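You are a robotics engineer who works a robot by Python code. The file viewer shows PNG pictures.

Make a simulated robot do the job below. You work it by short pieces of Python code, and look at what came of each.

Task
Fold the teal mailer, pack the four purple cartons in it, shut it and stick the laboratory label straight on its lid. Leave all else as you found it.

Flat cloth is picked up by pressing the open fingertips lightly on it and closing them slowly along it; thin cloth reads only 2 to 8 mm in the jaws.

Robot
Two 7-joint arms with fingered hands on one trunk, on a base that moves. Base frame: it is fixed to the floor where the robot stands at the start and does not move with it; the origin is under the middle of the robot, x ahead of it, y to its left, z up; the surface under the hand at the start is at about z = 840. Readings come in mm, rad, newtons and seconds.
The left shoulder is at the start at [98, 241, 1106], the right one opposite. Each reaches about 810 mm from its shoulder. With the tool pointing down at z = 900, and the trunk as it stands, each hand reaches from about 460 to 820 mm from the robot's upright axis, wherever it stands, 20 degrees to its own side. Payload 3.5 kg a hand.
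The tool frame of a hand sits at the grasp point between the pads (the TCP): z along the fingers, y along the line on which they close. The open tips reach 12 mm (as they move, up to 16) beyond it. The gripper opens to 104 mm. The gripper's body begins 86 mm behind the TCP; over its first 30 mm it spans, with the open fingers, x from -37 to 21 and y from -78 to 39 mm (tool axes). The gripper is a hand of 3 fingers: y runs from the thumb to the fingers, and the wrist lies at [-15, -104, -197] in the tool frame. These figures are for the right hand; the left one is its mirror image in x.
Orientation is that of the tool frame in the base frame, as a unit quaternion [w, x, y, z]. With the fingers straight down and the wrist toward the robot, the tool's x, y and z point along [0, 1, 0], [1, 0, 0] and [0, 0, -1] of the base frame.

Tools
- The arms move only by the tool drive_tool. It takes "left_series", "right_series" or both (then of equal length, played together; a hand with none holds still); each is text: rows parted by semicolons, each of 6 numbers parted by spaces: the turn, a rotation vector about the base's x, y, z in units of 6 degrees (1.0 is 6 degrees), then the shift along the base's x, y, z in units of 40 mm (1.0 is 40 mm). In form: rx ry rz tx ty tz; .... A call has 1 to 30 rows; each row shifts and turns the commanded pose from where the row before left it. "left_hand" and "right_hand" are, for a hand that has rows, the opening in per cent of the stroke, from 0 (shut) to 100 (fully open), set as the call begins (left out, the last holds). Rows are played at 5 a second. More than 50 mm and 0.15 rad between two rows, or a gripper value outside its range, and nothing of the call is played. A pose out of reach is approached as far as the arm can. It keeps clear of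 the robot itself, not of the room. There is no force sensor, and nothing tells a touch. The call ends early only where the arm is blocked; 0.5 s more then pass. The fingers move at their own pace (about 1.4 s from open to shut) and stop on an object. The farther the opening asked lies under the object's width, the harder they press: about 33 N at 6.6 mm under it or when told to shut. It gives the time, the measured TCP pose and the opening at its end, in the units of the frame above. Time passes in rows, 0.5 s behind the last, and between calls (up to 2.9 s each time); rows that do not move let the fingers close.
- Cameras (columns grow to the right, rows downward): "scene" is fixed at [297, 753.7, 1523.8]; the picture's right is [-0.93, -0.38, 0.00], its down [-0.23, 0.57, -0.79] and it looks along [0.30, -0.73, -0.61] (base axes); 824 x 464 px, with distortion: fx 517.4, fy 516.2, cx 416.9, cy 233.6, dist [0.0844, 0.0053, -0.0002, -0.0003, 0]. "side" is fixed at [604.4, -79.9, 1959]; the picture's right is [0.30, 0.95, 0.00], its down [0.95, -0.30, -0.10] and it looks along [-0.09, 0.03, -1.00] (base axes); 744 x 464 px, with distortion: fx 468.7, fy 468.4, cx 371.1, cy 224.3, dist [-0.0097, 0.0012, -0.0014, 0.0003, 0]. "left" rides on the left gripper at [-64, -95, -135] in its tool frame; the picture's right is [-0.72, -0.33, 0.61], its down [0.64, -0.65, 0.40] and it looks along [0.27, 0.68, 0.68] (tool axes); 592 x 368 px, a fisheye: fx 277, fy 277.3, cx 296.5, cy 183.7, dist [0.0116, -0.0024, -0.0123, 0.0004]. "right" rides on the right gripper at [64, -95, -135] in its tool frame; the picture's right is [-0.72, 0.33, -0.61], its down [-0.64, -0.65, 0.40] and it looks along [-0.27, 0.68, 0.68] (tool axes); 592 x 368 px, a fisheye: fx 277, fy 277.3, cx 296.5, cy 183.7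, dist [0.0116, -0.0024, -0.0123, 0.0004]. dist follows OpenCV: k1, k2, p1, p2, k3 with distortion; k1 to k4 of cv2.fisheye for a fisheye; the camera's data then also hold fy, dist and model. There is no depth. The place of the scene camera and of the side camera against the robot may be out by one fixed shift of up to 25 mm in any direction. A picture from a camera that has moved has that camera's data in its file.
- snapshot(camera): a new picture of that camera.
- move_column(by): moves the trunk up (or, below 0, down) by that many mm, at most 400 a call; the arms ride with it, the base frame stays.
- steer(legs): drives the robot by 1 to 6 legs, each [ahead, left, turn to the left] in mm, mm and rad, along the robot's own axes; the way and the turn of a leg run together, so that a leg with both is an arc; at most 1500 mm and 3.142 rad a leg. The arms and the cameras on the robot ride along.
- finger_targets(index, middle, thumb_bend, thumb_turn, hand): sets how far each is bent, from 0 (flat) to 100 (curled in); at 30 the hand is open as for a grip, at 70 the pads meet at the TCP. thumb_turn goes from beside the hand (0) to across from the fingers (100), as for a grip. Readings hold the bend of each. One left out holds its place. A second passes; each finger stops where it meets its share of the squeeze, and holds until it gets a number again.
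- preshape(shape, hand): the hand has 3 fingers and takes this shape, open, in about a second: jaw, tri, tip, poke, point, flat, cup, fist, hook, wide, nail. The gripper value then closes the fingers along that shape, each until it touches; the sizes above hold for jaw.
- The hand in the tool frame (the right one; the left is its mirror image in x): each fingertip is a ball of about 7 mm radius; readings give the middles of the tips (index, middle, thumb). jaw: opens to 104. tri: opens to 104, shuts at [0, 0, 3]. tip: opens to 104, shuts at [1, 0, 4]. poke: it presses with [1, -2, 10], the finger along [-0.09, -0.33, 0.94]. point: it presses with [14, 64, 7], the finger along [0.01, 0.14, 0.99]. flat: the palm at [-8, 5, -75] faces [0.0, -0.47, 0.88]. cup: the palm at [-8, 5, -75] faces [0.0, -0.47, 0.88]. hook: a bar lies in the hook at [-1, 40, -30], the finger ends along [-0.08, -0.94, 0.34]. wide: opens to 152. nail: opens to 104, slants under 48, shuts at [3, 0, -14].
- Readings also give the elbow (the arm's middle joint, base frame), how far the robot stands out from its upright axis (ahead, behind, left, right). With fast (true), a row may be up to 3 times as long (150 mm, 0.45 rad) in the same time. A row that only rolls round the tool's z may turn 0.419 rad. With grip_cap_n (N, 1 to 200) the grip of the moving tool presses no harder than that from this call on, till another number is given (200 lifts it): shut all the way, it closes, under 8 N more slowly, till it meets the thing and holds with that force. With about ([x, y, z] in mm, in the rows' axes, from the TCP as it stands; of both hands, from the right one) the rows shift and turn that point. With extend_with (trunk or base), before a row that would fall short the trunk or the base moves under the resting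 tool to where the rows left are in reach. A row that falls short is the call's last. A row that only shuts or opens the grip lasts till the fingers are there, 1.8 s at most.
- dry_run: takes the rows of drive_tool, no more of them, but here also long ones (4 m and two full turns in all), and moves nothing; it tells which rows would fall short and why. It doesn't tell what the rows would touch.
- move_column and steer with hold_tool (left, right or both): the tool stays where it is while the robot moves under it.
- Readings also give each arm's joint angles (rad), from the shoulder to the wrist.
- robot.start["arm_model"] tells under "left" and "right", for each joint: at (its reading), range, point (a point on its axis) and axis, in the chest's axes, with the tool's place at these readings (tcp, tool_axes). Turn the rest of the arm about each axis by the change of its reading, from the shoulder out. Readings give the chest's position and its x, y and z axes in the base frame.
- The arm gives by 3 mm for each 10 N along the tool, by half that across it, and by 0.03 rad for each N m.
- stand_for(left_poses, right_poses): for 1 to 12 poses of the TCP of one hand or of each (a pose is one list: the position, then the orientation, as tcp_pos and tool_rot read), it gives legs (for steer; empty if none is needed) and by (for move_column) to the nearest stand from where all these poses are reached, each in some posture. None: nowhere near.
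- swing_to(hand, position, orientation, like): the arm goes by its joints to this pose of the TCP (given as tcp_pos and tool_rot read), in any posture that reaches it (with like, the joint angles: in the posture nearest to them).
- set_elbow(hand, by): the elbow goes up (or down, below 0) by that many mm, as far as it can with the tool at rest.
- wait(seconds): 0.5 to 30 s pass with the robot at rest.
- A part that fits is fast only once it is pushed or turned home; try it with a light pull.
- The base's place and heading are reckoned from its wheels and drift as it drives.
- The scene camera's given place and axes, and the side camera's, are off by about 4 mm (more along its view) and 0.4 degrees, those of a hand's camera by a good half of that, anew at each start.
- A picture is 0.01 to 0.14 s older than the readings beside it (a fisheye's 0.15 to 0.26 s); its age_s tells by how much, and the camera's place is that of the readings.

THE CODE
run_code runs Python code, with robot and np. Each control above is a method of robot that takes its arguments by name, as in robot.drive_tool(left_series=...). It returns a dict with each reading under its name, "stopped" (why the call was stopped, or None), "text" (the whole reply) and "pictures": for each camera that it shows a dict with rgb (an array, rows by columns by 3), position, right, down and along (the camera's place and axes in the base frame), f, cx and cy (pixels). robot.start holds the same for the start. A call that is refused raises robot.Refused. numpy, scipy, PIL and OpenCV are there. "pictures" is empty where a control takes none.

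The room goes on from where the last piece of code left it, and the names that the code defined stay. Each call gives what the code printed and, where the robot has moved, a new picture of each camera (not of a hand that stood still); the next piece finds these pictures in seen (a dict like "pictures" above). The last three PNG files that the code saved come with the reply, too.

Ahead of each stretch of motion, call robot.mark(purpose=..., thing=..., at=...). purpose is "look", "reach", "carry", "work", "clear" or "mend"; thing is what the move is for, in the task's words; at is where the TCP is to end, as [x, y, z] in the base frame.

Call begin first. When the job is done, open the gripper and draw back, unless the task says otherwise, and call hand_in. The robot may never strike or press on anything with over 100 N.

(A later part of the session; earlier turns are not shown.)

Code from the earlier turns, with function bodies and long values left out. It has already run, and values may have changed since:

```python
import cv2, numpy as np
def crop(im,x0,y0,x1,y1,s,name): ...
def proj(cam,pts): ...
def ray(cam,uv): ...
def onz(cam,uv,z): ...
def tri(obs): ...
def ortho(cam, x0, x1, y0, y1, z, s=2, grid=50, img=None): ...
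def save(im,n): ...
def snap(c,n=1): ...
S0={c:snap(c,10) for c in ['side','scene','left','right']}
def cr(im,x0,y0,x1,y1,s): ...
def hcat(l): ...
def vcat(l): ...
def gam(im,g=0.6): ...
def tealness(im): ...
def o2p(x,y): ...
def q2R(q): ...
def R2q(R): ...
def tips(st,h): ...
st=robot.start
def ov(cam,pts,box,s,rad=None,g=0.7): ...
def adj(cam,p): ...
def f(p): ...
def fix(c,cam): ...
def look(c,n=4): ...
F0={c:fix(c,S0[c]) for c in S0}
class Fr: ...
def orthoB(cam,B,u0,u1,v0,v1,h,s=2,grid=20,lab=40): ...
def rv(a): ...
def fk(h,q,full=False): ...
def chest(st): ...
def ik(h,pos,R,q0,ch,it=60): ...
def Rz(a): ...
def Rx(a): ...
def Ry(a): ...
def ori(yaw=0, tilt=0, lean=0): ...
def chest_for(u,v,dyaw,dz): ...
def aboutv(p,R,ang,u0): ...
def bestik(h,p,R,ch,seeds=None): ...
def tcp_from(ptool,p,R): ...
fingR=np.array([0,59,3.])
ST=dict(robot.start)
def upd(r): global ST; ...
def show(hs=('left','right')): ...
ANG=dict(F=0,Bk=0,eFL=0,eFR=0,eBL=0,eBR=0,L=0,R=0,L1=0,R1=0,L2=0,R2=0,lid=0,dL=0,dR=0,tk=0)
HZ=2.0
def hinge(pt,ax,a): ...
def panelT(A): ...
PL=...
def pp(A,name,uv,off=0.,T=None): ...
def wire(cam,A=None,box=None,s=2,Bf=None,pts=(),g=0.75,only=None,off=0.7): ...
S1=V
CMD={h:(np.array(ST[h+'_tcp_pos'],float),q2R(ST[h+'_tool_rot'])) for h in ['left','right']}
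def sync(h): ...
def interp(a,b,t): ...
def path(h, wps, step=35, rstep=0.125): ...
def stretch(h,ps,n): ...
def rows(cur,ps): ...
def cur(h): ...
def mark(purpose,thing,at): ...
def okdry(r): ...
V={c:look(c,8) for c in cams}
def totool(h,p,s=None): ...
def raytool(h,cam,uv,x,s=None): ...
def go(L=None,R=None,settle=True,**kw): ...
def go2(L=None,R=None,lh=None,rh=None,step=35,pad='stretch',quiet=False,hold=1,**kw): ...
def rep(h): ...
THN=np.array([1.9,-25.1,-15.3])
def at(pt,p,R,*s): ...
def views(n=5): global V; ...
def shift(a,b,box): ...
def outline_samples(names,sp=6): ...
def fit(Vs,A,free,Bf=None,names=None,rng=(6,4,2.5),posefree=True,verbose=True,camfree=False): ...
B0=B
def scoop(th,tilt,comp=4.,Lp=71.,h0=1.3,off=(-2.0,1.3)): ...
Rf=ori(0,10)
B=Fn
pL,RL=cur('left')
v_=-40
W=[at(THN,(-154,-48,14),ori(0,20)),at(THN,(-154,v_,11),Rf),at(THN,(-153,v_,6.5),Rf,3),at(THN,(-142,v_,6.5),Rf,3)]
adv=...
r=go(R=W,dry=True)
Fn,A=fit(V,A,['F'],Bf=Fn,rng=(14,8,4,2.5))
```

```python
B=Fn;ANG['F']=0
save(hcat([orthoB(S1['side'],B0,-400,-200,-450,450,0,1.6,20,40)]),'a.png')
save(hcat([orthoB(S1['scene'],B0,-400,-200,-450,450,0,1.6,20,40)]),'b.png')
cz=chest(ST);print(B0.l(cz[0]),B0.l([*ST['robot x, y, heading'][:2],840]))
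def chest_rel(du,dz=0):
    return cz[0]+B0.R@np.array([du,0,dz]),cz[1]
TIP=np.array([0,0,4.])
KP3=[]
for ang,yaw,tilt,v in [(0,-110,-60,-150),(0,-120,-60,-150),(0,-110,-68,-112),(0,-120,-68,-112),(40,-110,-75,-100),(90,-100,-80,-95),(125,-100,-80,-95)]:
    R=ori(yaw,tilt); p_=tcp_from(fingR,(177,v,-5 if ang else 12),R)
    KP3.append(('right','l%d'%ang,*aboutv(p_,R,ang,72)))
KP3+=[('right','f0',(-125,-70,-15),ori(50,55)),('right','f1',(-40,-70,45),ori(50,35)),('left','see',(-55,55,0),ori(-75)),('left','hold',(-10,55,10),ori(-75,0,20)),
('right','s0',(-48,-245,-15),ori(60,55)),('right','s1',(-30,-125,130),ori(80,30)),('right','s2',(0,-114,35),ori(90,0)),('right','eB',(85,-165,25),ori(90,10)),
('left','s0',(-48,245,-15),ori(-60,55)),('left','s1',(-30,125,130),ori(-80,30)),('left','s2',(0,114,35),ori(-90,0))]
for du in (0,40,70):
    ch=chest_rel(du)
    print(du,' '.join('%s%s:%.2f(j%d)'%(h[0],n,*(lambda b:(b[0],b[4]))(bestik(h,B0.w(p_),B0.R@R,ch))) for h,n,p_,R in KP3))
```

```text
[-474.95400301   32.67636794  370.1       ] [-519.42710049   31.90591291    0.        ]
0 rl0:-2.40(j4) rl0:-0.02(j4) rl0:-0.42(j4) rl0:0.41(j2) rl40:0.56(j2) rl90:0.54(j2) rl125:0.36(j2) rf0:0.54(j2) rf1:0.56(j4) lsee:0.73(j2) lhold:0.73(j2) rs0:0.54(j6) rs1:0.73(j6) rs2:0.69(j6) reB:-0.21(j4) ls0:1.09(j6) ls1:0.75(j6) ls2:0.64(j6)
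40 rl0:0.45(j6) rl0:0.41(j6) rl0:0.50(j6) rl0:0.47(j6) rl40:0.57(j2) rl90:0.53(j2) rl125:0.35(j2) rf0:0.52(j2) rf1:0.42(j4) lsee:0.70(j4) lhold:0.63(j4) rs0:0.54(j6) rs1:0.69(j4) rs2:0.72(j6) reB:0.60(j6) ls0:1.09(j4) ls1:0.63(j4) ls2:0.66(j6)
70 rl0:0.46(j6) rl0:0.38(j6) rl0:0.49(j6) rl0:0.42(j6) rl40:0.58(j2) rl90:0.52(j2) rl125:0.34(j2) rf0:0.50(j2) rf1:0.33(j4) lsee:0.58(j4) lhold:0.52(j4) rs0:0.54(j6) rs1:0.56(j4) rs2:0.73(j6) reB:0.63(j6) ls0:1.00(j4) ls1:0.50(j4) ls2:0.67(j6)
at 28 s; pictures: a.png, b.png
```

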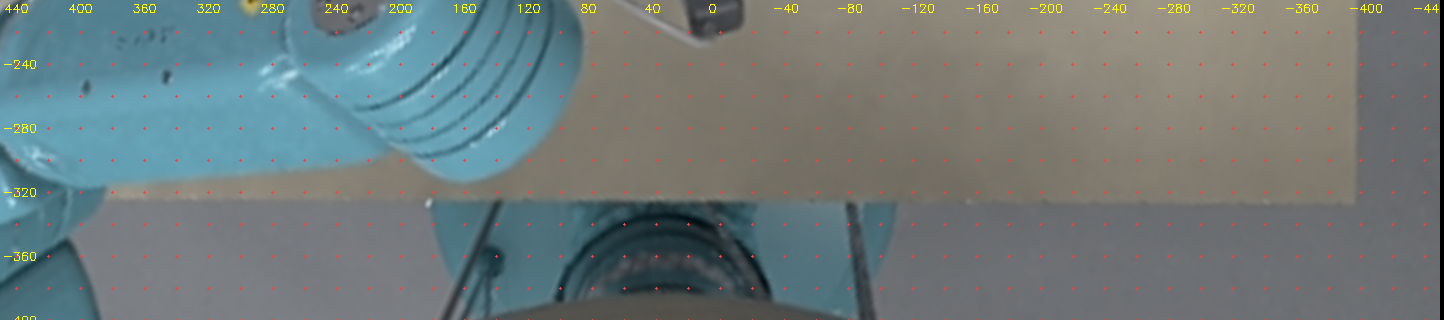

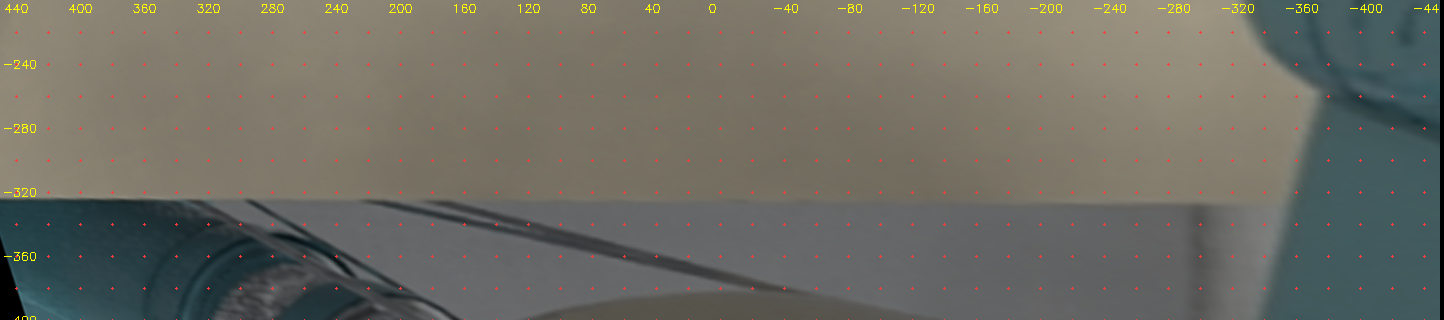

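```python
pL,RL=cur('left');Bold=B
B=Fr(*B0.w([-49,0,0])[:2],6.4)
pl0=B.l(Bold.w(pL+[0,0,6]));RL0=B.R.T@Bold.R@RL
Lw=[(pl0,RL0,3),(pL+[0,0,6],RL,4)]
Rl=ori(-115,-62)
Rw=[((0,-130,115),ori(-15,35,35)),at(fingR,(140,-225,70),Rl)]
r=go(Lw,Rw,dry=True)
if okdry(r):
    mark('carry','teal mailer, to the table edge',pL)
    upd(robot.preshape(shape='jaw',hand='right'))
    go(Lw,Rw,rh=100)
    views();Fn,A=fit({c:V[c] for c in('side','scene')},ANG,['F'],rng=(10,6,4,2.5))
    save(wire(V['side'],box=(200,120,480,420),s=3),'a.png')
```

```text
dry 22 rows: every row is in reach
left fingertips at the last pose, as now bent (base frame): [[471.0, -109.0, 847.0], [487.0, -104.0, 847.0], [464.0, -68.0, 848.0]]
right fingertips at the last pose, as now bent (base frame): [[644.0, -347.0, 947.0], [630.0, -358.0, 989.0], [652.0, -325.0, 993.0]]
left err [ 2.7 -0.6  4. ] [ 0.1 -0.2  0.1] fkerr [ 1.9 -1.5  5.4] ft [[-5.9, 20.3, 4.4], [11.0, 19.2, 3.8], [-0.7, -22.4, 2.4]]
left tcp [ 1.1 53.  14. ] open 27.7 tips [[-0.7, 31.9, 9.5], [15.6, 36.3, 10.2], [-3.9, 74.8, 11.6]] q [1.07, 0.463, -1.213, 1.611, 1.258, -1.026, -0.407]
right err [-0.4  2.1 -0.1] [ 0.1  0.  -0. ] fkerr [-0.   2.   0.2] ft [[6.0, 53.7, 3.7], [-11.4, 59.1, 4.0], [0.1, -59.4, 2.2]]
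right tcp [ 150.2 -200.2  123.4] open 102.6 tips [[146.3, -222.5, 74.2], [129.6, -217.2, 69.3], [162.9, -173.4, 174.9]] q [0.958, 0.23, 0.021, 1.257, 0.606, -1.916, 2.093]
shift [-15.5  -3.2] dyaw 4.88 {'F': 0.0} {'side': (67, [-0.1, 0.1, -0.0]), 'scene': (25, [0.1, -0.1, 0.2])} rms 1.47
at 34 s; pictures: scene, right, left, side, a.png
```

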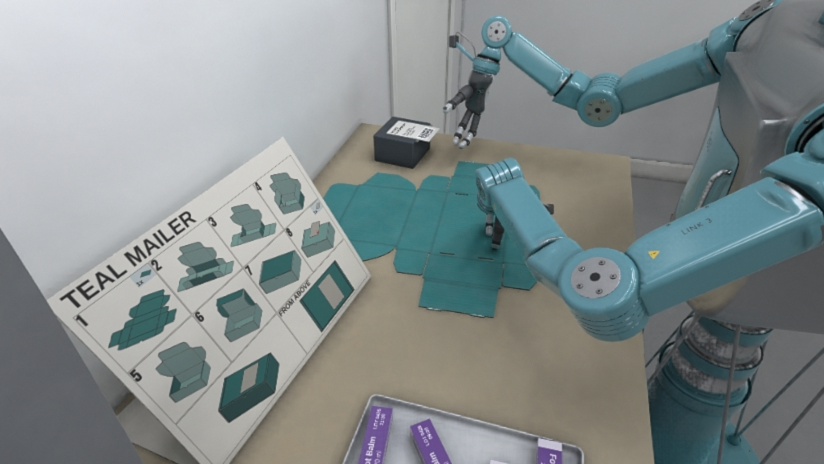

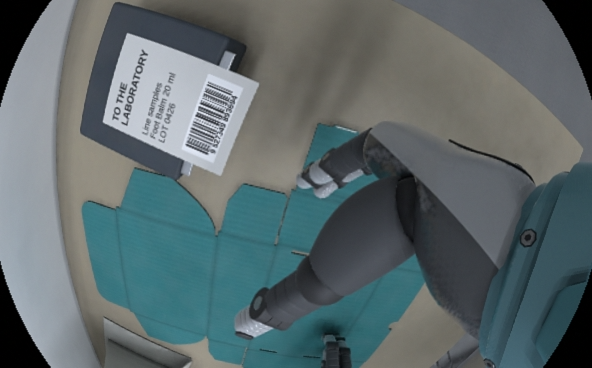

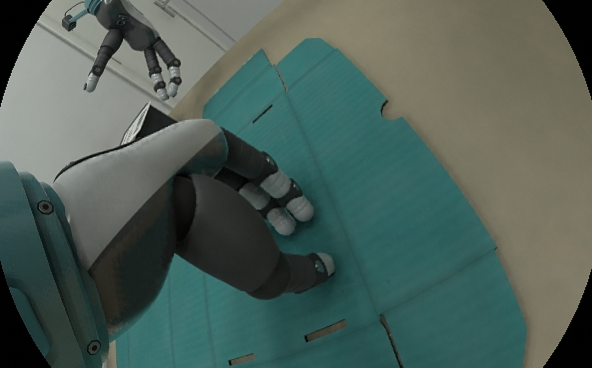

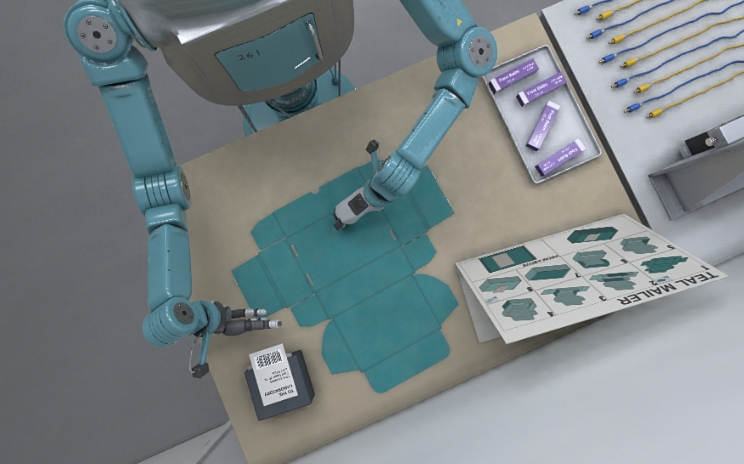

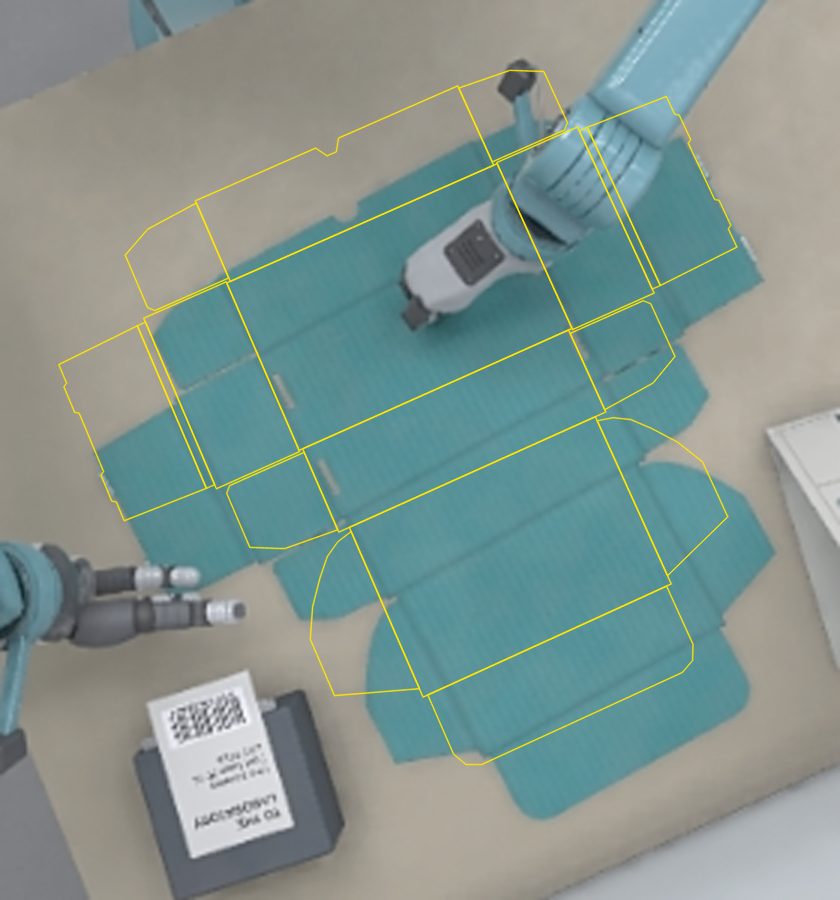

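```python
Fn,A=fit({c:V[c] for c in('side','scene','right')},ANG,['F'],Bf=Fr(*Bold.w([-3,0,0])[:2],Bold.yaw),rng=(8,6,4,2.5))
print(B0.l(Fn.o),Fn.yaw)
SLab=V
B=Fn
THL=np.array(ST['left_fingertips'][2]);Rh=ori(-75,8)
mark('mend','teal mailer, to the table edge',tcp_from(THL,(-105,-25,6),Rh))
pL,RL=cur('left')
Lw=[(pL+[0,-4,10],RL),at(THL,(-50,-25,18),Rh,25),at(THL,(-50,-25,5.5),Rh,6)]
go(Lw,hold=0,quiet=True)
d=B.R.T@B0.R@np.array([-55,0,0])
go([at(THL,np.array([-50,-25,5.5])+d,Rh,12)])
views()
for du in (0,-25,-52): Fn,A=fit({c:V[c] for c in('side','scene','right')},ANG,['F'],Bf=Fr(*B.w([du,0,0])[:2],B.yaw),rng=(8,6,4,2.5))
```

```text
shift [53.9  2. ] dyaw 4.33 {'F': -0.1} {'side': (250, [-0.1, 0.9, -0.0]), 'scene': (164, [0.0, -0.1, 0.2]), 'right': (150, [0.2, -1.3, 1.4])} rms 0.41
[4.87976437 1.90150244 0.        ] 10.727595972493747
left err [-0.1 -1.2  7. ] [ 0.1  0.1 -0.1] fkerr [ 0.1 -2.   6.9] ft [[-5.9, 20.3, 4.4], [11.0, 19.2, 3.8], [-0.7, -21.0, 3.3]]
left tcp [-98.7 -43.   18. ] open 28.0 tips [[-99.1, -64.6, 16.4], [-83.0, -59.1, 16.9], [-104.6, -23.5, 11.9]] q [0.96, 0.298, -1.241, 1.717, 0.876, -0.935, 0.014]
shift [-17.1   1.3] dyaw -0.02 {'F': 0.0} {'side': (243, [-0.1, 0.7, -0.1]), 'scene': (171, [0.0, -0.1, 0.2]), 'right': (131, [0.6, -1.0, 1.2])} rms 0.42
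shift [-17.1   1.3] dyaw -0.02 {'F': 0.1} {'side': (243, [-0.1, 0.7, -0.1]), 'scene': (171, [0.0, -0.1, 0.1]), 'right': (127, [0.6, -1.0, 1.2])} rms 0.42
shift [-17.1   1.3] dyaw -0.02 {'F': 0.0} {'side': (243, [-0.1, 0.7, -0.1]), 'scene': (171, [0.0, -0.1, 0.2]), 'right': (132, [0.6, -1.0, 1.2])} rms 0.42
at 38 s; pictures: scene, left, side
```

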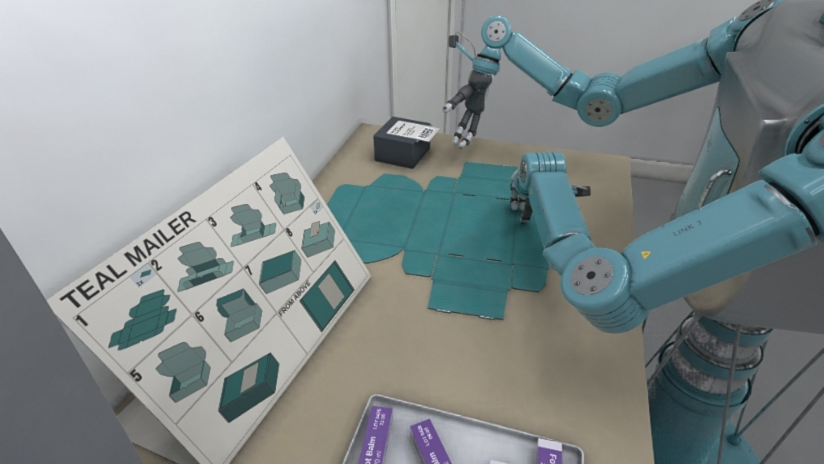

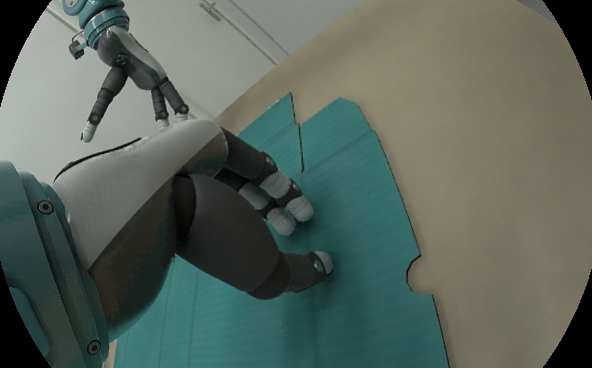

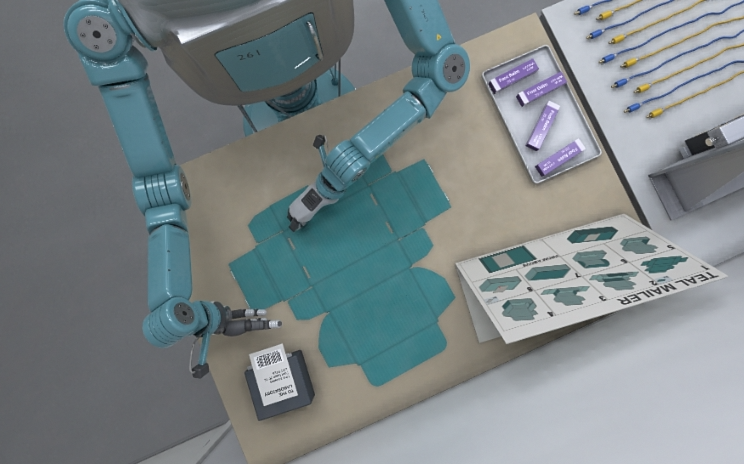

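```python
B=Fn;print(B0.l(B.o),B.yaw);Bnow=B
B=B0
IL=np.array(ST['left_fingertips'][0]);MR=np.array(ST['right_fingertips'][1])
RLh=ori(-15,-10);RRh=ori(-108,-45)
pL,RL=cur('left')
Lw=[(pL+[5,8,18],RL),at(IL,(40,190,40),ori(-25,-8)),at(IL,(57,232,18),RLh,25),at(IL,(57,232,4),RLh,6)]
Rw=[at(MR,(92,-226,20),RRh,20),at(MR,(92,-226,5.5),RRh,6)]
Lw2=[at(IL,(24,230,4),RLh,8)];Rw2=[at(MR,(26,-229,5.5),RRh,8)]
r=go(Lw+Lw2,Rw+Rw2,dry=True)
if okdry(r):
    mark('carry','teal mailer, to the table edge',Lw2[-1][0])
    go(Lw,Rw,hold=0)
    go(Lw2,Rw2)
    views()
    Fn,A=fit({c:V[c] for c in('side','scene')},ANG,['F'],Bf=Fr(*B.w([-49,0,0])[:2],B.yaw),rng=(10,8,6,4,2.5))
```

```text
[-12.26227595   1.96815734   0.        ] 10.704765337249302
dry 19 rows: every row is in reach
left fingertips at the last pose, as now bent (base frame): [[525.0, 96.0, 846.0], [527.0, 112.0, 846.0], [486.0, 106.0, 854.0]]
right fingertips at the last pose, as now bent (base frame): [[597.0, -359.0, 849.0], [580.0, -359.0, 845.0], [607.0, -281.0, 930.0]]
left err [-0.5 -0.3  3.1] [-0.3 -0.1  0.1] fkerr [0.9 0.5 3.3] ft [[-6.3, 19.5, 4.3], [11.0, 19.2, 3.8], [-0.1, -20.9, 2.9]]
left tcp [ 39.5 242.4  15. ] open 26.6 tips [[55.7, 231.5, 7.5], [60.0, 248.3, 7.9], [19.1, 247.7, 15.7]] q [1.011, 0.667, -1.007, 1.555, 0.834, -1.222, 0.49]
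right err [ 0.5  0.1 -0.2] [0.  0.  0.1] fkerr [ 1.5 -0.2  0.9] ft [[6.0, 53.7, 3.7], [-11.3, 57.6, 3.9], [0.1, -59.4, 2.2]]
right tcp [ 115.4 -192.4   49.9] open 102.2 tips [[110.2, -227.9, 9.3], [92.9, -225.0, 6.4], [128.9, -151.0, 90.4]] q [1.091, 0.195, -0.25, 0.89, 0.457, -1.768, 1.977]
left err [-0.6 -1.   2.8] [-0.2  0.   0.1] fkerr [-0.4 -1.1  3.4] ft [[-6.3, 19.5, 4.3], [11.0, 19.2, 3.8], [-0.1, -20.9, 2.9]]
left tcp [  6.4 239.7  14.7] open 26.6 tips [[22.6, 228.9, 7.1], [26.8, 245.6, 7.6], [-14.0, 245.0, 15.5]] q [0.953, 0.733, -1.004, 1.721, 0.803, -1.258, 0.578]
right err [3.2 1.1 1.3] [-0.  -0.3  0. ] fkerr [3.7 1.  1.4] ft [[6.0, 53.7, 3.7], [-10.9, 58.4, 4.0], [0.1, -59.4, 2.2]]
right tcp [  52.  -194.3   51.4] open 102.5 tips [[47.1, -229.9, 10.8], [30.1, -227.6, 7.2], [65.3, -152.9, 91.9]] q [0.838, 0.278, -0.218, 1.374, 0.525, -1.955, 2.101]
shift [-47.7   5.7] dyaw 0.69 {'F': -0.7} {'side': (231, [-0.2, 0.3, -0.0]), 'scene': (200, [0.2, -0.3, 0.2])} rms 0.36
at 43 s; pictures: scene, right, left, side
```

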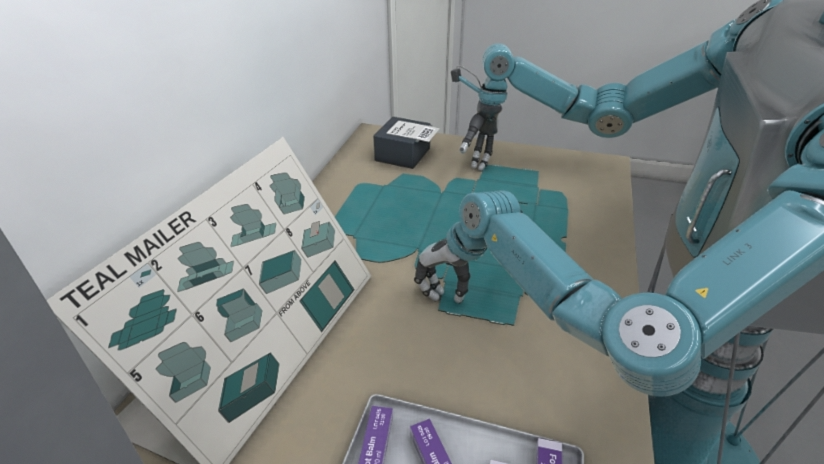

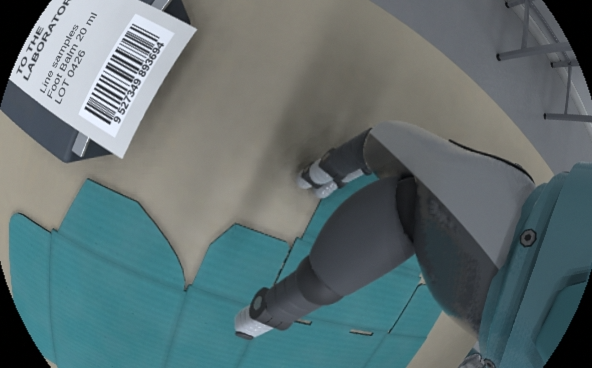

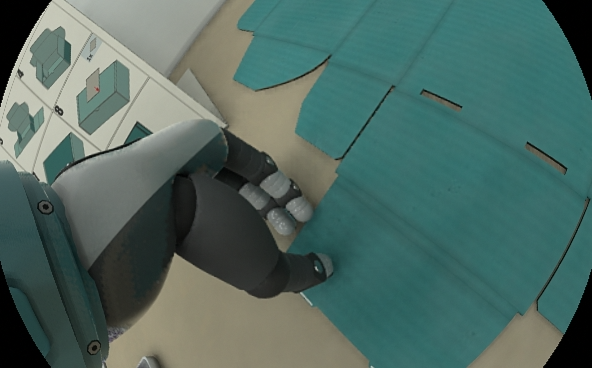

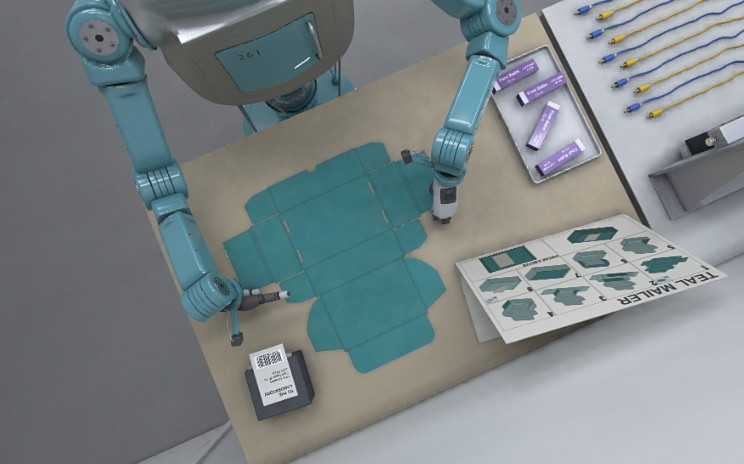

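```python
SLab2=V
for uv in [(510,4),(499,57),(554,66),(546,117)]: print(B0.l(onz(V['right'],uv,0)).round(0))
save(gam(cr(V['right']['rgb'],420,0,592,200,5)),'a.png')
save(ortho(S0['side'],-900,500,-1400,800,0,0.5,200),'b.png')
```

```text
[-1003. -1835.  -840.]
[ -973. -1314.  -840.]
[-1682. -1816.  -840.]
[-1659. -1314.  -840.]
at 43 s; pictures: a.png, b.png
```

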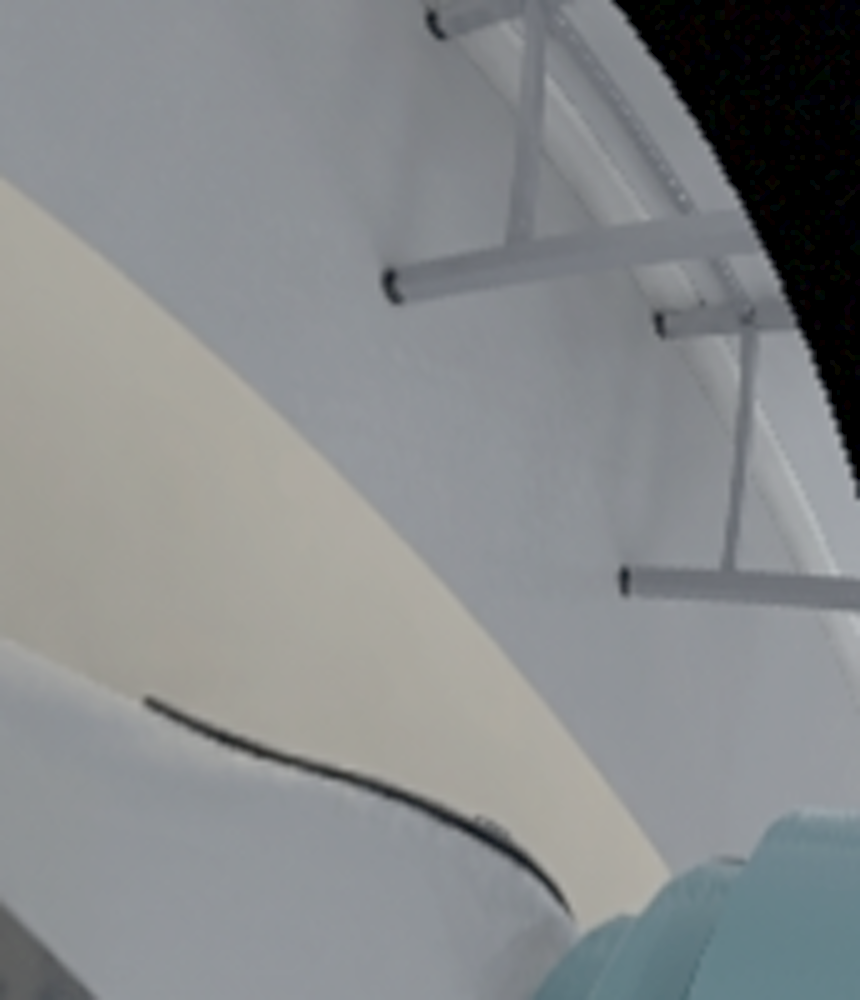

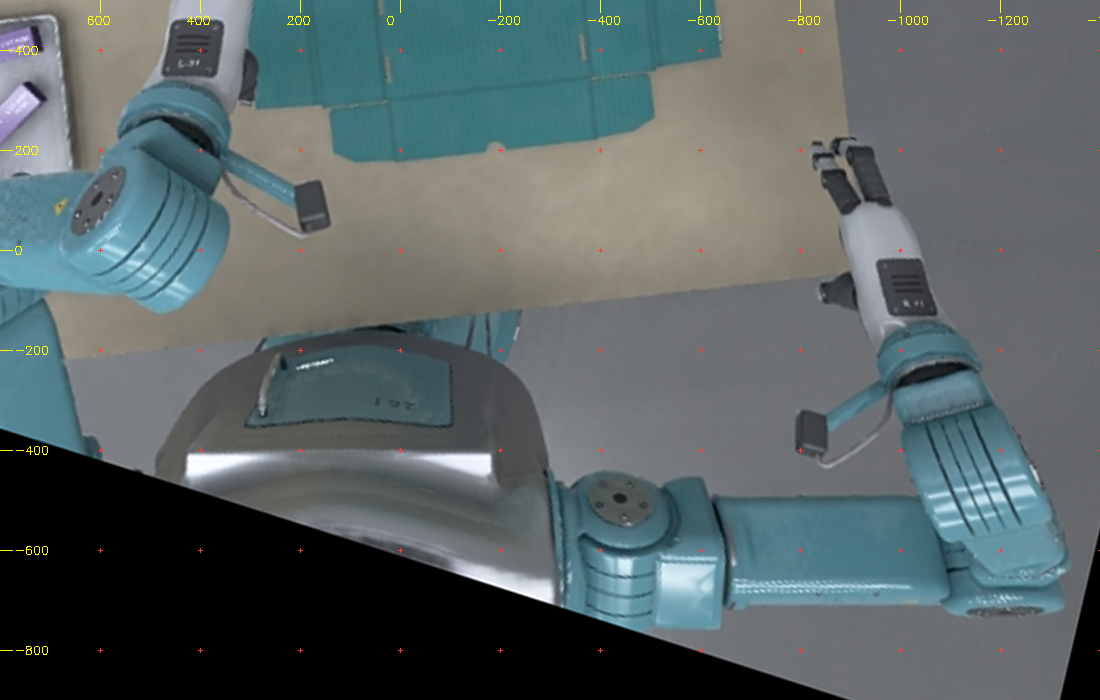

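```python
def drive(leg,**kw):
    a=np.array(ST['robot x, y, heading']);r=upd(robot.steer(legs=[leg],**kw));b=np.array(ST['robot x, y, heading'])
    print(a,b,r['stopped'])
    if not kw:
        Q=Rz(np.degrees(b[2]-a[2]))
        for h in CMD: CMD[h]=(Q@(CMD[h][0]-[a[0],a[1],0])+[b[0],b[1],0],Q@CMD[h][1])
    return r
mark('carry','teal mailer, to the table edge',(-240,240,15))
drive([-246,0,0]);rep('left');rep('right')
views()
Fn,A=fit({c:V[c] for c in('side','scene')},ANG,['F'],Bf=Fr(*B.w([-294,5,0])[:2],B.yaw),rng=(10,8,6,4,2.5))
save(wire(V['side'],A,Bf=Fn,box=(150,20,480,330),s=3,pts=np.vstack([tips(ST,'left'),tips(ST,'right')])),'a.png')
```

```text
[ 8.000e+00 -1.625e+02  1.140e-01] [-2.373e+02 -1.864e+02  1.110e-01] None
left err [-3.4 -0.2  3.1] [-0.2  0.   0.3] fkerr [-2.  -2.8  3. ] ft [[-5.7, 19.5, 2.2], [11.0, 19.2, 3.8], [-0.1, -20.9, 2.9]]
left tcp [-242.3  242.9   15. ] open 26.6 tips [[-225.5, 232.5, 9.5], [-221.8, 248.8, 7.9], [-262.7, 248.2, 15.8]] q [0.951, 0.733, -1.004, 1.721, 0.803, -1.257, 0.578]
right err [ 3.2 -0.5  2.9] [-0.1 -0.5  0.3] fkerr [ 3.5 -0.5  1.9] ft [[6.0, 53.7, 3.7], [-10.6, 59.2, 3.2], [0.1, -59.4, 2.2]]
right tcp [-195.1 -193.7   53. ] open 102.8 tips [[-199.9, -229.2, 12.4], [-216.9, -228.1, 8.7], [-182.0, -152.2, 93.5]] q [0.838, 0.278, -0.218, 1.374, 0.525, -1.957, 2.101]
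shift [-293.2    7.2] dyaw 0.87 {'F': -0.0} {'side': (134, [-0.1, 0.1, 0.0]), 'scene': (165, [0.1, -0.1, 0.4])} rms 0.36
at 45 s; pictures: scene, right, left, side, a.png
```

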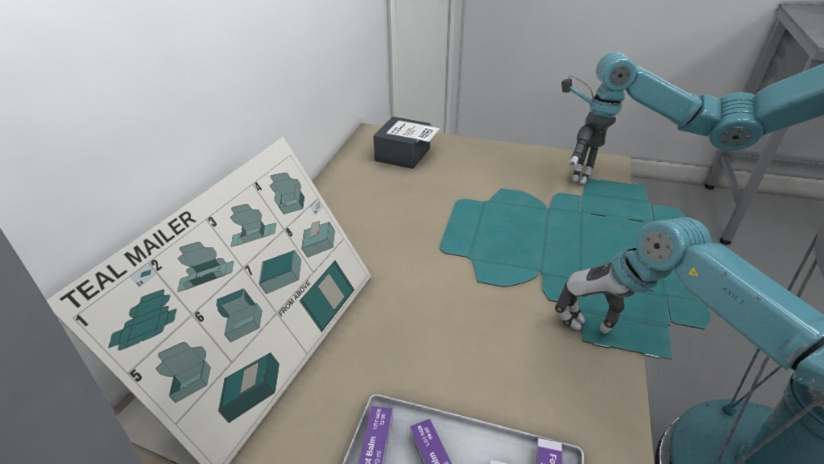

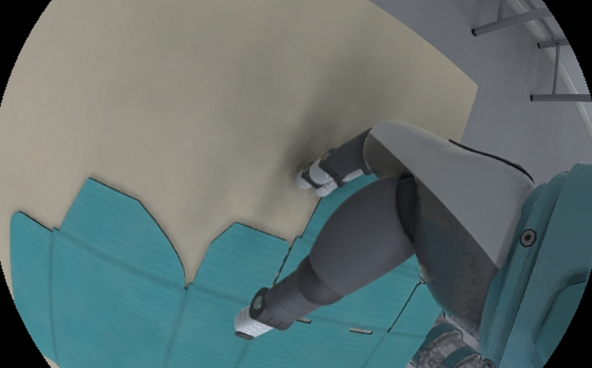

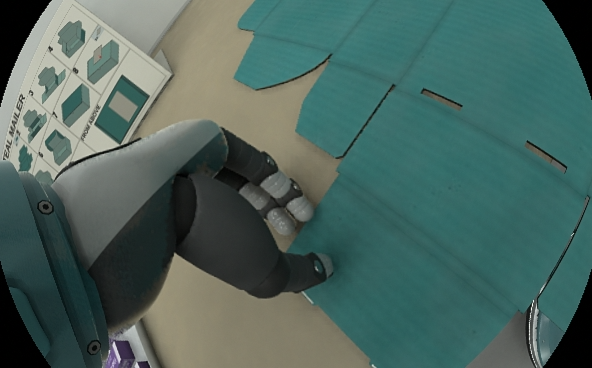

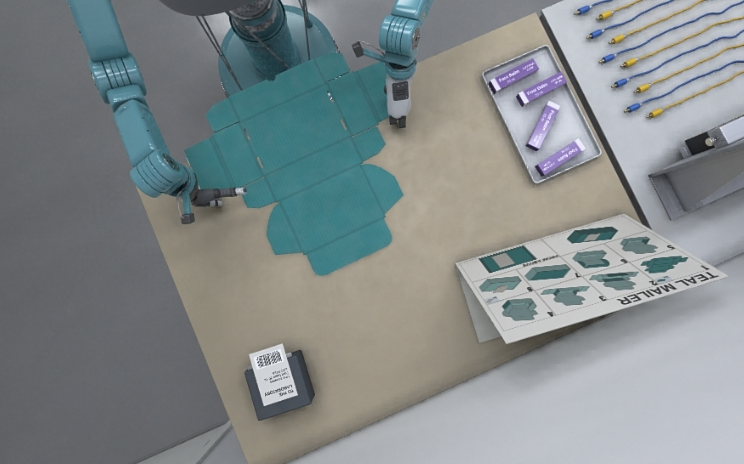

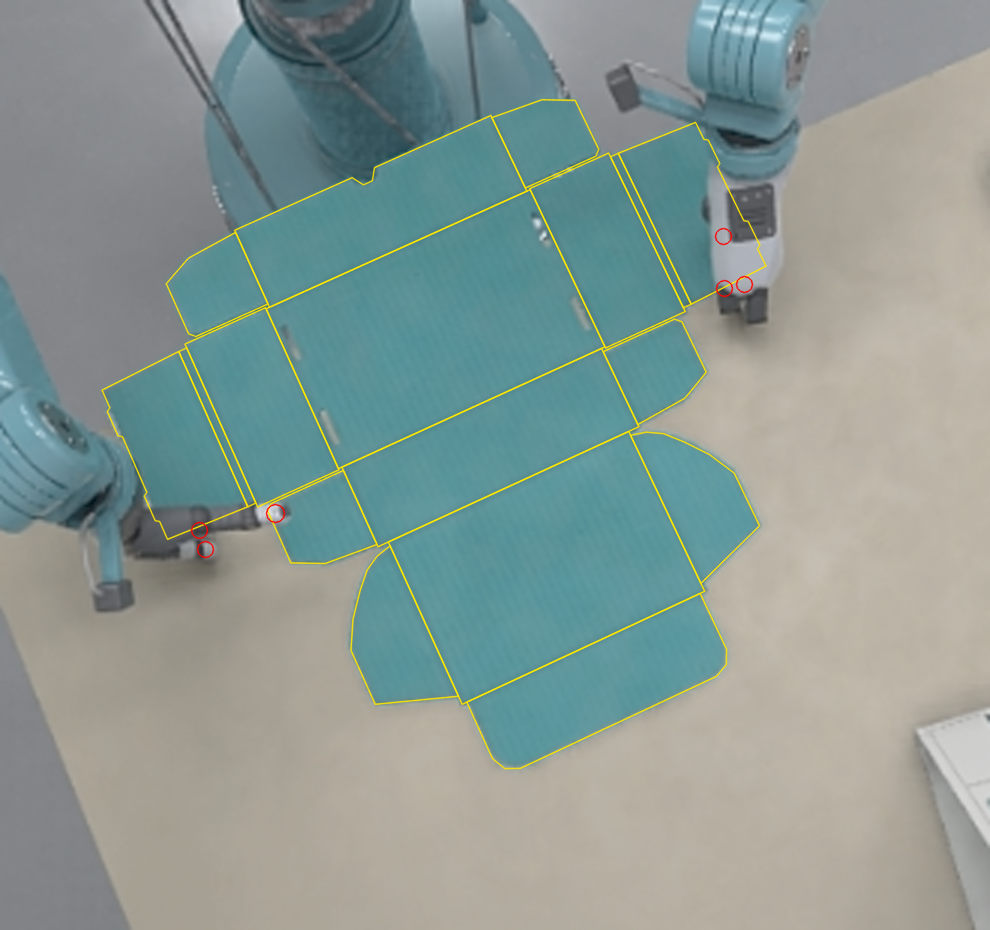

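```python
B=Fn;ANG['F']=0;print('edge u',B.l(B0.w([-325,0,0])),B.l(B0.w([-325,250,0])),B.l(B0.w([-325,-250,0])))
for n,(a,b),x in [('mMCP',(240,205),22),('mPIP',(103,383),22),('mDIP',(100,523),20),('iPIP',(225,388),0),('iDIP',(190,500),0),('tbase',(590,175),10),('tMCP',(632,375),8),('tIP',(650,553),9),('tip',(688,660),0),('back',(330,75),15),('palm',(400,205),25),('heel',(700,110),20)]:
    print(n,raytool('left',F0['scene'],(370+a/7-.5,b/7-.5),x,st).round(0))
save(hcat([ov(V['scene'],tips(ST,'left'),(545,215,715,345),7,7)]),'a.png')
```

```text
edge u [-31.87989094  -6.75184245   0.        ] [-28.07296234 243.21917046   0.        ] [ -35.68681954 -256.72285535    0.        ]
mMCP [ 22.  30. -82.]
mPIP [ 22.  61. -45.]
mDIP [ 20.  64. -15.]
iPIP [ -0.  43. -39.]
iDIP [  0.  52. -15.]
tbase [ 10. -37. -92.]
tMCP [  8. -46. -56.]
tIP [  9. -52. -22.]
tip [  0. -59.   3.]
back [  15.   14. -105.]
palm [ 25.  -4. -87.]
heel [  20.  -60. -108.]
at 45 s; pictures: a.png
```

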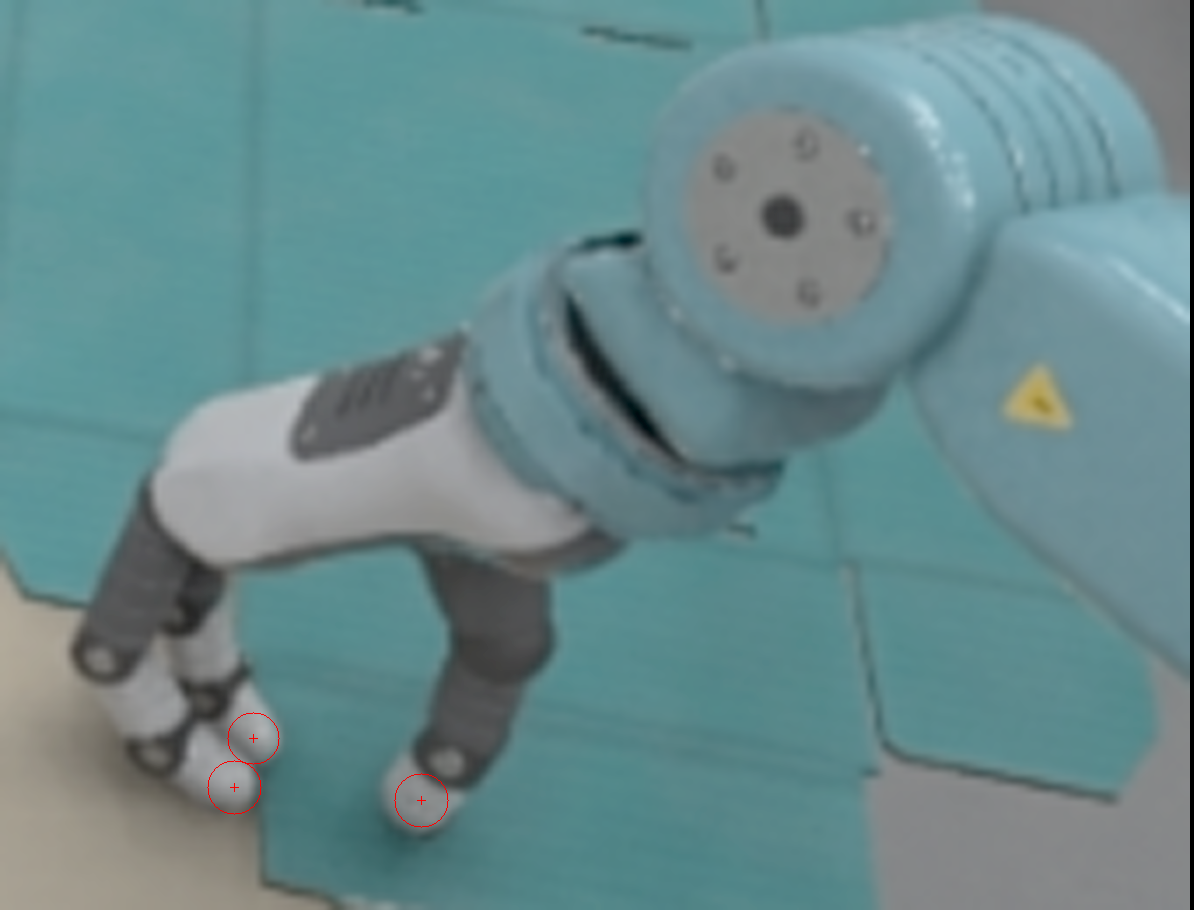

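```python
for n,(a,b),x in [('mMCP',(165,490),22),('mPIP',(102,658),22),('mDIP',(155,755),20),('iPIP',(180,612),0),('iDIP',(200,700),0),('tbase',(480,560),10),('tMCP',(505,645),9),('tIP',(447,762),9)]:
    print(n,raytool('left',V['scene'],(545+a/7-.5,215+b/7-.5),x).round(0))
def handcaps(h,op):
    t=(op-26)/(104-26.) ; m=lambda a,b:np.array(a,float)+(np.array(b,float)-a)*t
    half=op/2+7.3
    it=np.array([6,half,3.5]);mt=np.array([-11,half,3.8]);tt=np.array([0,-half-.7,2.5])
    iM=np.array([12,25,-80.]);mM=np.array([-15,30,-82.])
    iP=m([9,34,-36],[9,45,-39]);iD=m([7,29,-12],[7,53,-15]);mP=m([-13,52,-38],[-13,61,-45]);mD=m([-12,36,-9],[-12,64,-15])
    tb=np.array([0,-38,-92.]);tM=m([0,-44,-55],[0,-46,-56]);tI=m([0,-27,-22],[0,-52,-22])
    C=[('i',iM,iP,9.5),('i',iP,iD,8),('i',iD,it,7),('m',mM,mP,9.5),('m',mP,mD,8),('m',mD,mt,7),('t',tb,tM,14),('t',tM,tI,10),('t',tI,tt,8.6),
       ('palm',[5,20,-88],[0,-50,-125],17),('palm',[-20,22,-90],[-22,-50,-125],17),('wr',[-12,-55,-130],[-15,-75,-158],38),('wr',[-15,-104,-197],[-15,-104,-197],52),('cam',[64,-95,-135],[64,-105,-145],22)]
    s=np.array([1 if h=='right' else -1,1,1]);out=[];nm=[]
    for n,a,b,r_ in C:
        for p_ in np.linspace(np.array(a,float),np.array(b,float),5): out.append([*(p_*s),r_]);nm.append(n)
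    return np.array(out),nm
def sph(h,pose,op):
    S,nm=handcaps(h,op);return S[:,:3]@pose[1].T+pose[0],S[:,3],nm
def clear(h,pose,op,A,thr=8,Tpre=None,edge=None):
    P_,r_,nm=sph(h,pose,op);T=panelT(A);o={}
    for n,pl in PL.items():
        M=T[n] if Tpre is None else Tpre@T[n]
        q=(np.linalg.inv(M)@np.c_[P_,np.ones(len(P_))].T).T;c=np.array(pl,np.float32)
        d2=np.array([max(0,-cv2.pointPolygonTest(c,(float(a),float(b)),True)) for a,b in q[:,:2]])
        d=np.hypot(d2,q[:,2]-HZ+.7)-r_-1;k=d.argmin()
        if d[k]<thr:o[n]=(nm[k],round(float(d[k]),1),'in' if q[k,2]>HZ else 'out')
    e=EDGE if edge is None else edge
    d=np.hypot(np.maximum(0,e-P_[:,0]),np.maximum(0,P_[:,2]))-r_;k=d.argmin()
    if d[k]<thr:o['table']=(nm[k],round(float(d[k]),1))
    return o
def hh(pl,ol,pr,or_):
    a,ra,na=sph('left',pl,ol);b,rb,nb=sph('right',pr,or_);d=np.linalg.norm(a[:,None]-b[None],axis=2)-ra[:,None]-rb[None]
    i,j=np.unravel_index(d.argmin(),d.shape);return na[i],nb[j],round(float(d[i,j]),1)
EDGE=-32
THL=np.array([-0.1,-20.9,2.9]);IL=np.array([-6.3,19.5,4.3])
Rs=ori(-85,12);see=at(THL,(-56,50,6),Rs)
Ts=hinge((-32,0),(0,-1,0),11);Ts[2,3]-=0
print('see',clear('left',see,26,ANG,Tpre=Ts))
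hold=at(IL,(8,25,9.5),ori(-75,3,25))
for a in (0,90,110,125,135): print('hold',a,clear('left',hold,26,dict(ANG,Bk=a),thr=15))
FR=np.array([-2.5,58,3.8])
Rl=ori(-108,-68)
for v_ in (-200,-150,-125,-112): print('ins',v_,clear('right',at(FR,(184,v_,13),Rl),103,ANG,Tpre=Ts,thr=12), clear('right',at(FR,(184,v_,13),Rl),103,dict(ANG,Bk=11),thr=12))
```

```text
mMCP [ 22.  32. -93.]
mPIP [ 22.  47. -38.]
mDIP [20. 35. -9.]
iPIP [  0.  35. -38.]
iDIP [  0.  31. -11.]
tbase [ 10. -33. -83.]
tMCP [  9. -39. -59.]
tIP [  9. -28. -20.]
see {'base': ('t', -0.0, 'in')}
hold 0 {'base': ('t', 1.0, 'in'), 'table': ('t', 3.3)}
hold 90 {'base': ('t', 1.0, 'in'), 'table': ('t', 3.3)}
hold 110 {'base': ('t', 1.0, 'in'), 'table': ('t', 3.3)}
hold 125 {'base': ('t', 1.0, 'in'), 'Bk': ('m', 7.3, 'in'), 'lid': ('wr', -16.6, 'in'), 'tk': ('wr', -14.5, 'in'), 'dL': ('wr', -17.1, 'in'), 'table': ('t', 3.3)}
hold 135 {'base': ('t', 1.0, 'in'), 'Bk': ('m', -2.5, 'in'), 'lid': ('wr', -32.2, 'out'), 'tk': ('wr', -20.6, 'out'), 'dL': ('wr', -27.8, 'out'), 'table': ('t', 3.3)}
ins -200 {'table': ('m', 5.3)} {'table': ('m', 5.3)}
ins -150 {'dR': ('i', 11.5, 'out'), 'table': ('m', 5.3)} {'dR': ('i', -2.1, 'out'), 'table': ('m', 5.3)}
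ins -125 {'dR': ('i', -5.0, 'out'), 'table': ('m', 5.3)} {'lid': ('m', 11.4, 'out'), 'dR': ('i', -7.9, 'in'), 'table': ('m', 5.3)}
ins -112 {'dR': ('i', -8.4, 'out'), 'table': ('m', 5.3)} {'lid': ('m', 1.9, 'out'), 'dR': ('i', -7.9, 'in'), 'table': ('m', 5.3)}
at 45 s; pictures: none, as the robot has not moved
```

```python
pL,RL=cur('left');pR,RR=cur('right')
Rs=ori(-85,12);Rl=ori(-108,-68)
Lw=[(pL+[6,-3,20],RL),at(THL,(-40,120,40),ori(-65,8)),at(THL,(-56,50,20),Rs,20),at(THL,(-56,50,11),Rs,5)]
Rw=[(pR+[12,-2,10],RR),at(FR,(150,-222,22),ori(-108,-60),20),at(FR,(180,-200,13),Rl,15)]
r=go(Lw,Rw,dry=True)
if okdry(r):
    mark('work','teal mailer: tip the lid up',at(THL,(-56,50,4),Rs)[0])
    go(Lw,Rw,hold=0)
    go([at(THL,(-56,50,4),Rs,2)])
    views()
    save(gam(cr(V['scene']['rgb'],420,130,740,370,4),.8),'a.png')
```

```text
dry 15 rows: every row is in reach
left fingertips at the last pose, as now bent (base frame): [[176.0, -160.0, 861.0], [193.0, -158.0, 860.0], [173.0, -121.0, 853.0]]
right fingertips at the last pose, as now bent (base frame): [[453.0, -337.0, 859.0], [436.0, -336.0, 853.0], [454.0, -296.0, 964.0]]
left err [-1.1 -3.2  2.2] [-0.2  0.1 -0. ] fkerr [-1.5 -1.9  2.5] ft [[-6.1, 20.3, 3.8], [11.1, 20.1, 2.6], [-0.1, -20.9, 2.9]]
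left tcp [-55.2  27.   20.4] open 25.3 tips [[-59.5, 5.9, 21.0], [-42.4, 7.9, 22.1], [-57.1, 46.7, 13.1]] q [0.909, 0.564, -1.155, 1.808, 1.316, -0.873, -0.515]
right err [5.1 0.3 1.2] [-0.1 -0.4  0.6] fkerr [5.7 0.4 2.4] ft [[6.0, 53.7, 3.7], [-11.2, 58.4, 3.8], [0.1, -59.8, 1.7]]
right tcp [ 193.2 -183.2   69.4] open 102.8 tips [[194.3, -201.0, 18.3], [177.4, -197.5, 13.7], [200.0, -160.2, 124.2]] q [1.166, 0.202, -0.065, 0.618, 0.691, -1.56, 1.751]
left err [-1.1 -0.4  4.3] [-0.1  0.2  0.1] fkerr [-0.9 -1.   4.4] ft [[-6.1, 20.3, 3.8], [11.1, 20.1, 2.6], [-0.5, -19.9, 4.0]]
left tcp [-55.3  29.8  15.5] open 25.9 tips [[-59.5, 8.7, 16.1], [-42.4, 10.7, 17.1], [-57.4, 48.3, 7.4]] q [0.902, 0.562, -1.157, 1.794, 1.319, -0.866, -0.532]
at 50 s; pictures: scene, right, left, side, a.png
```

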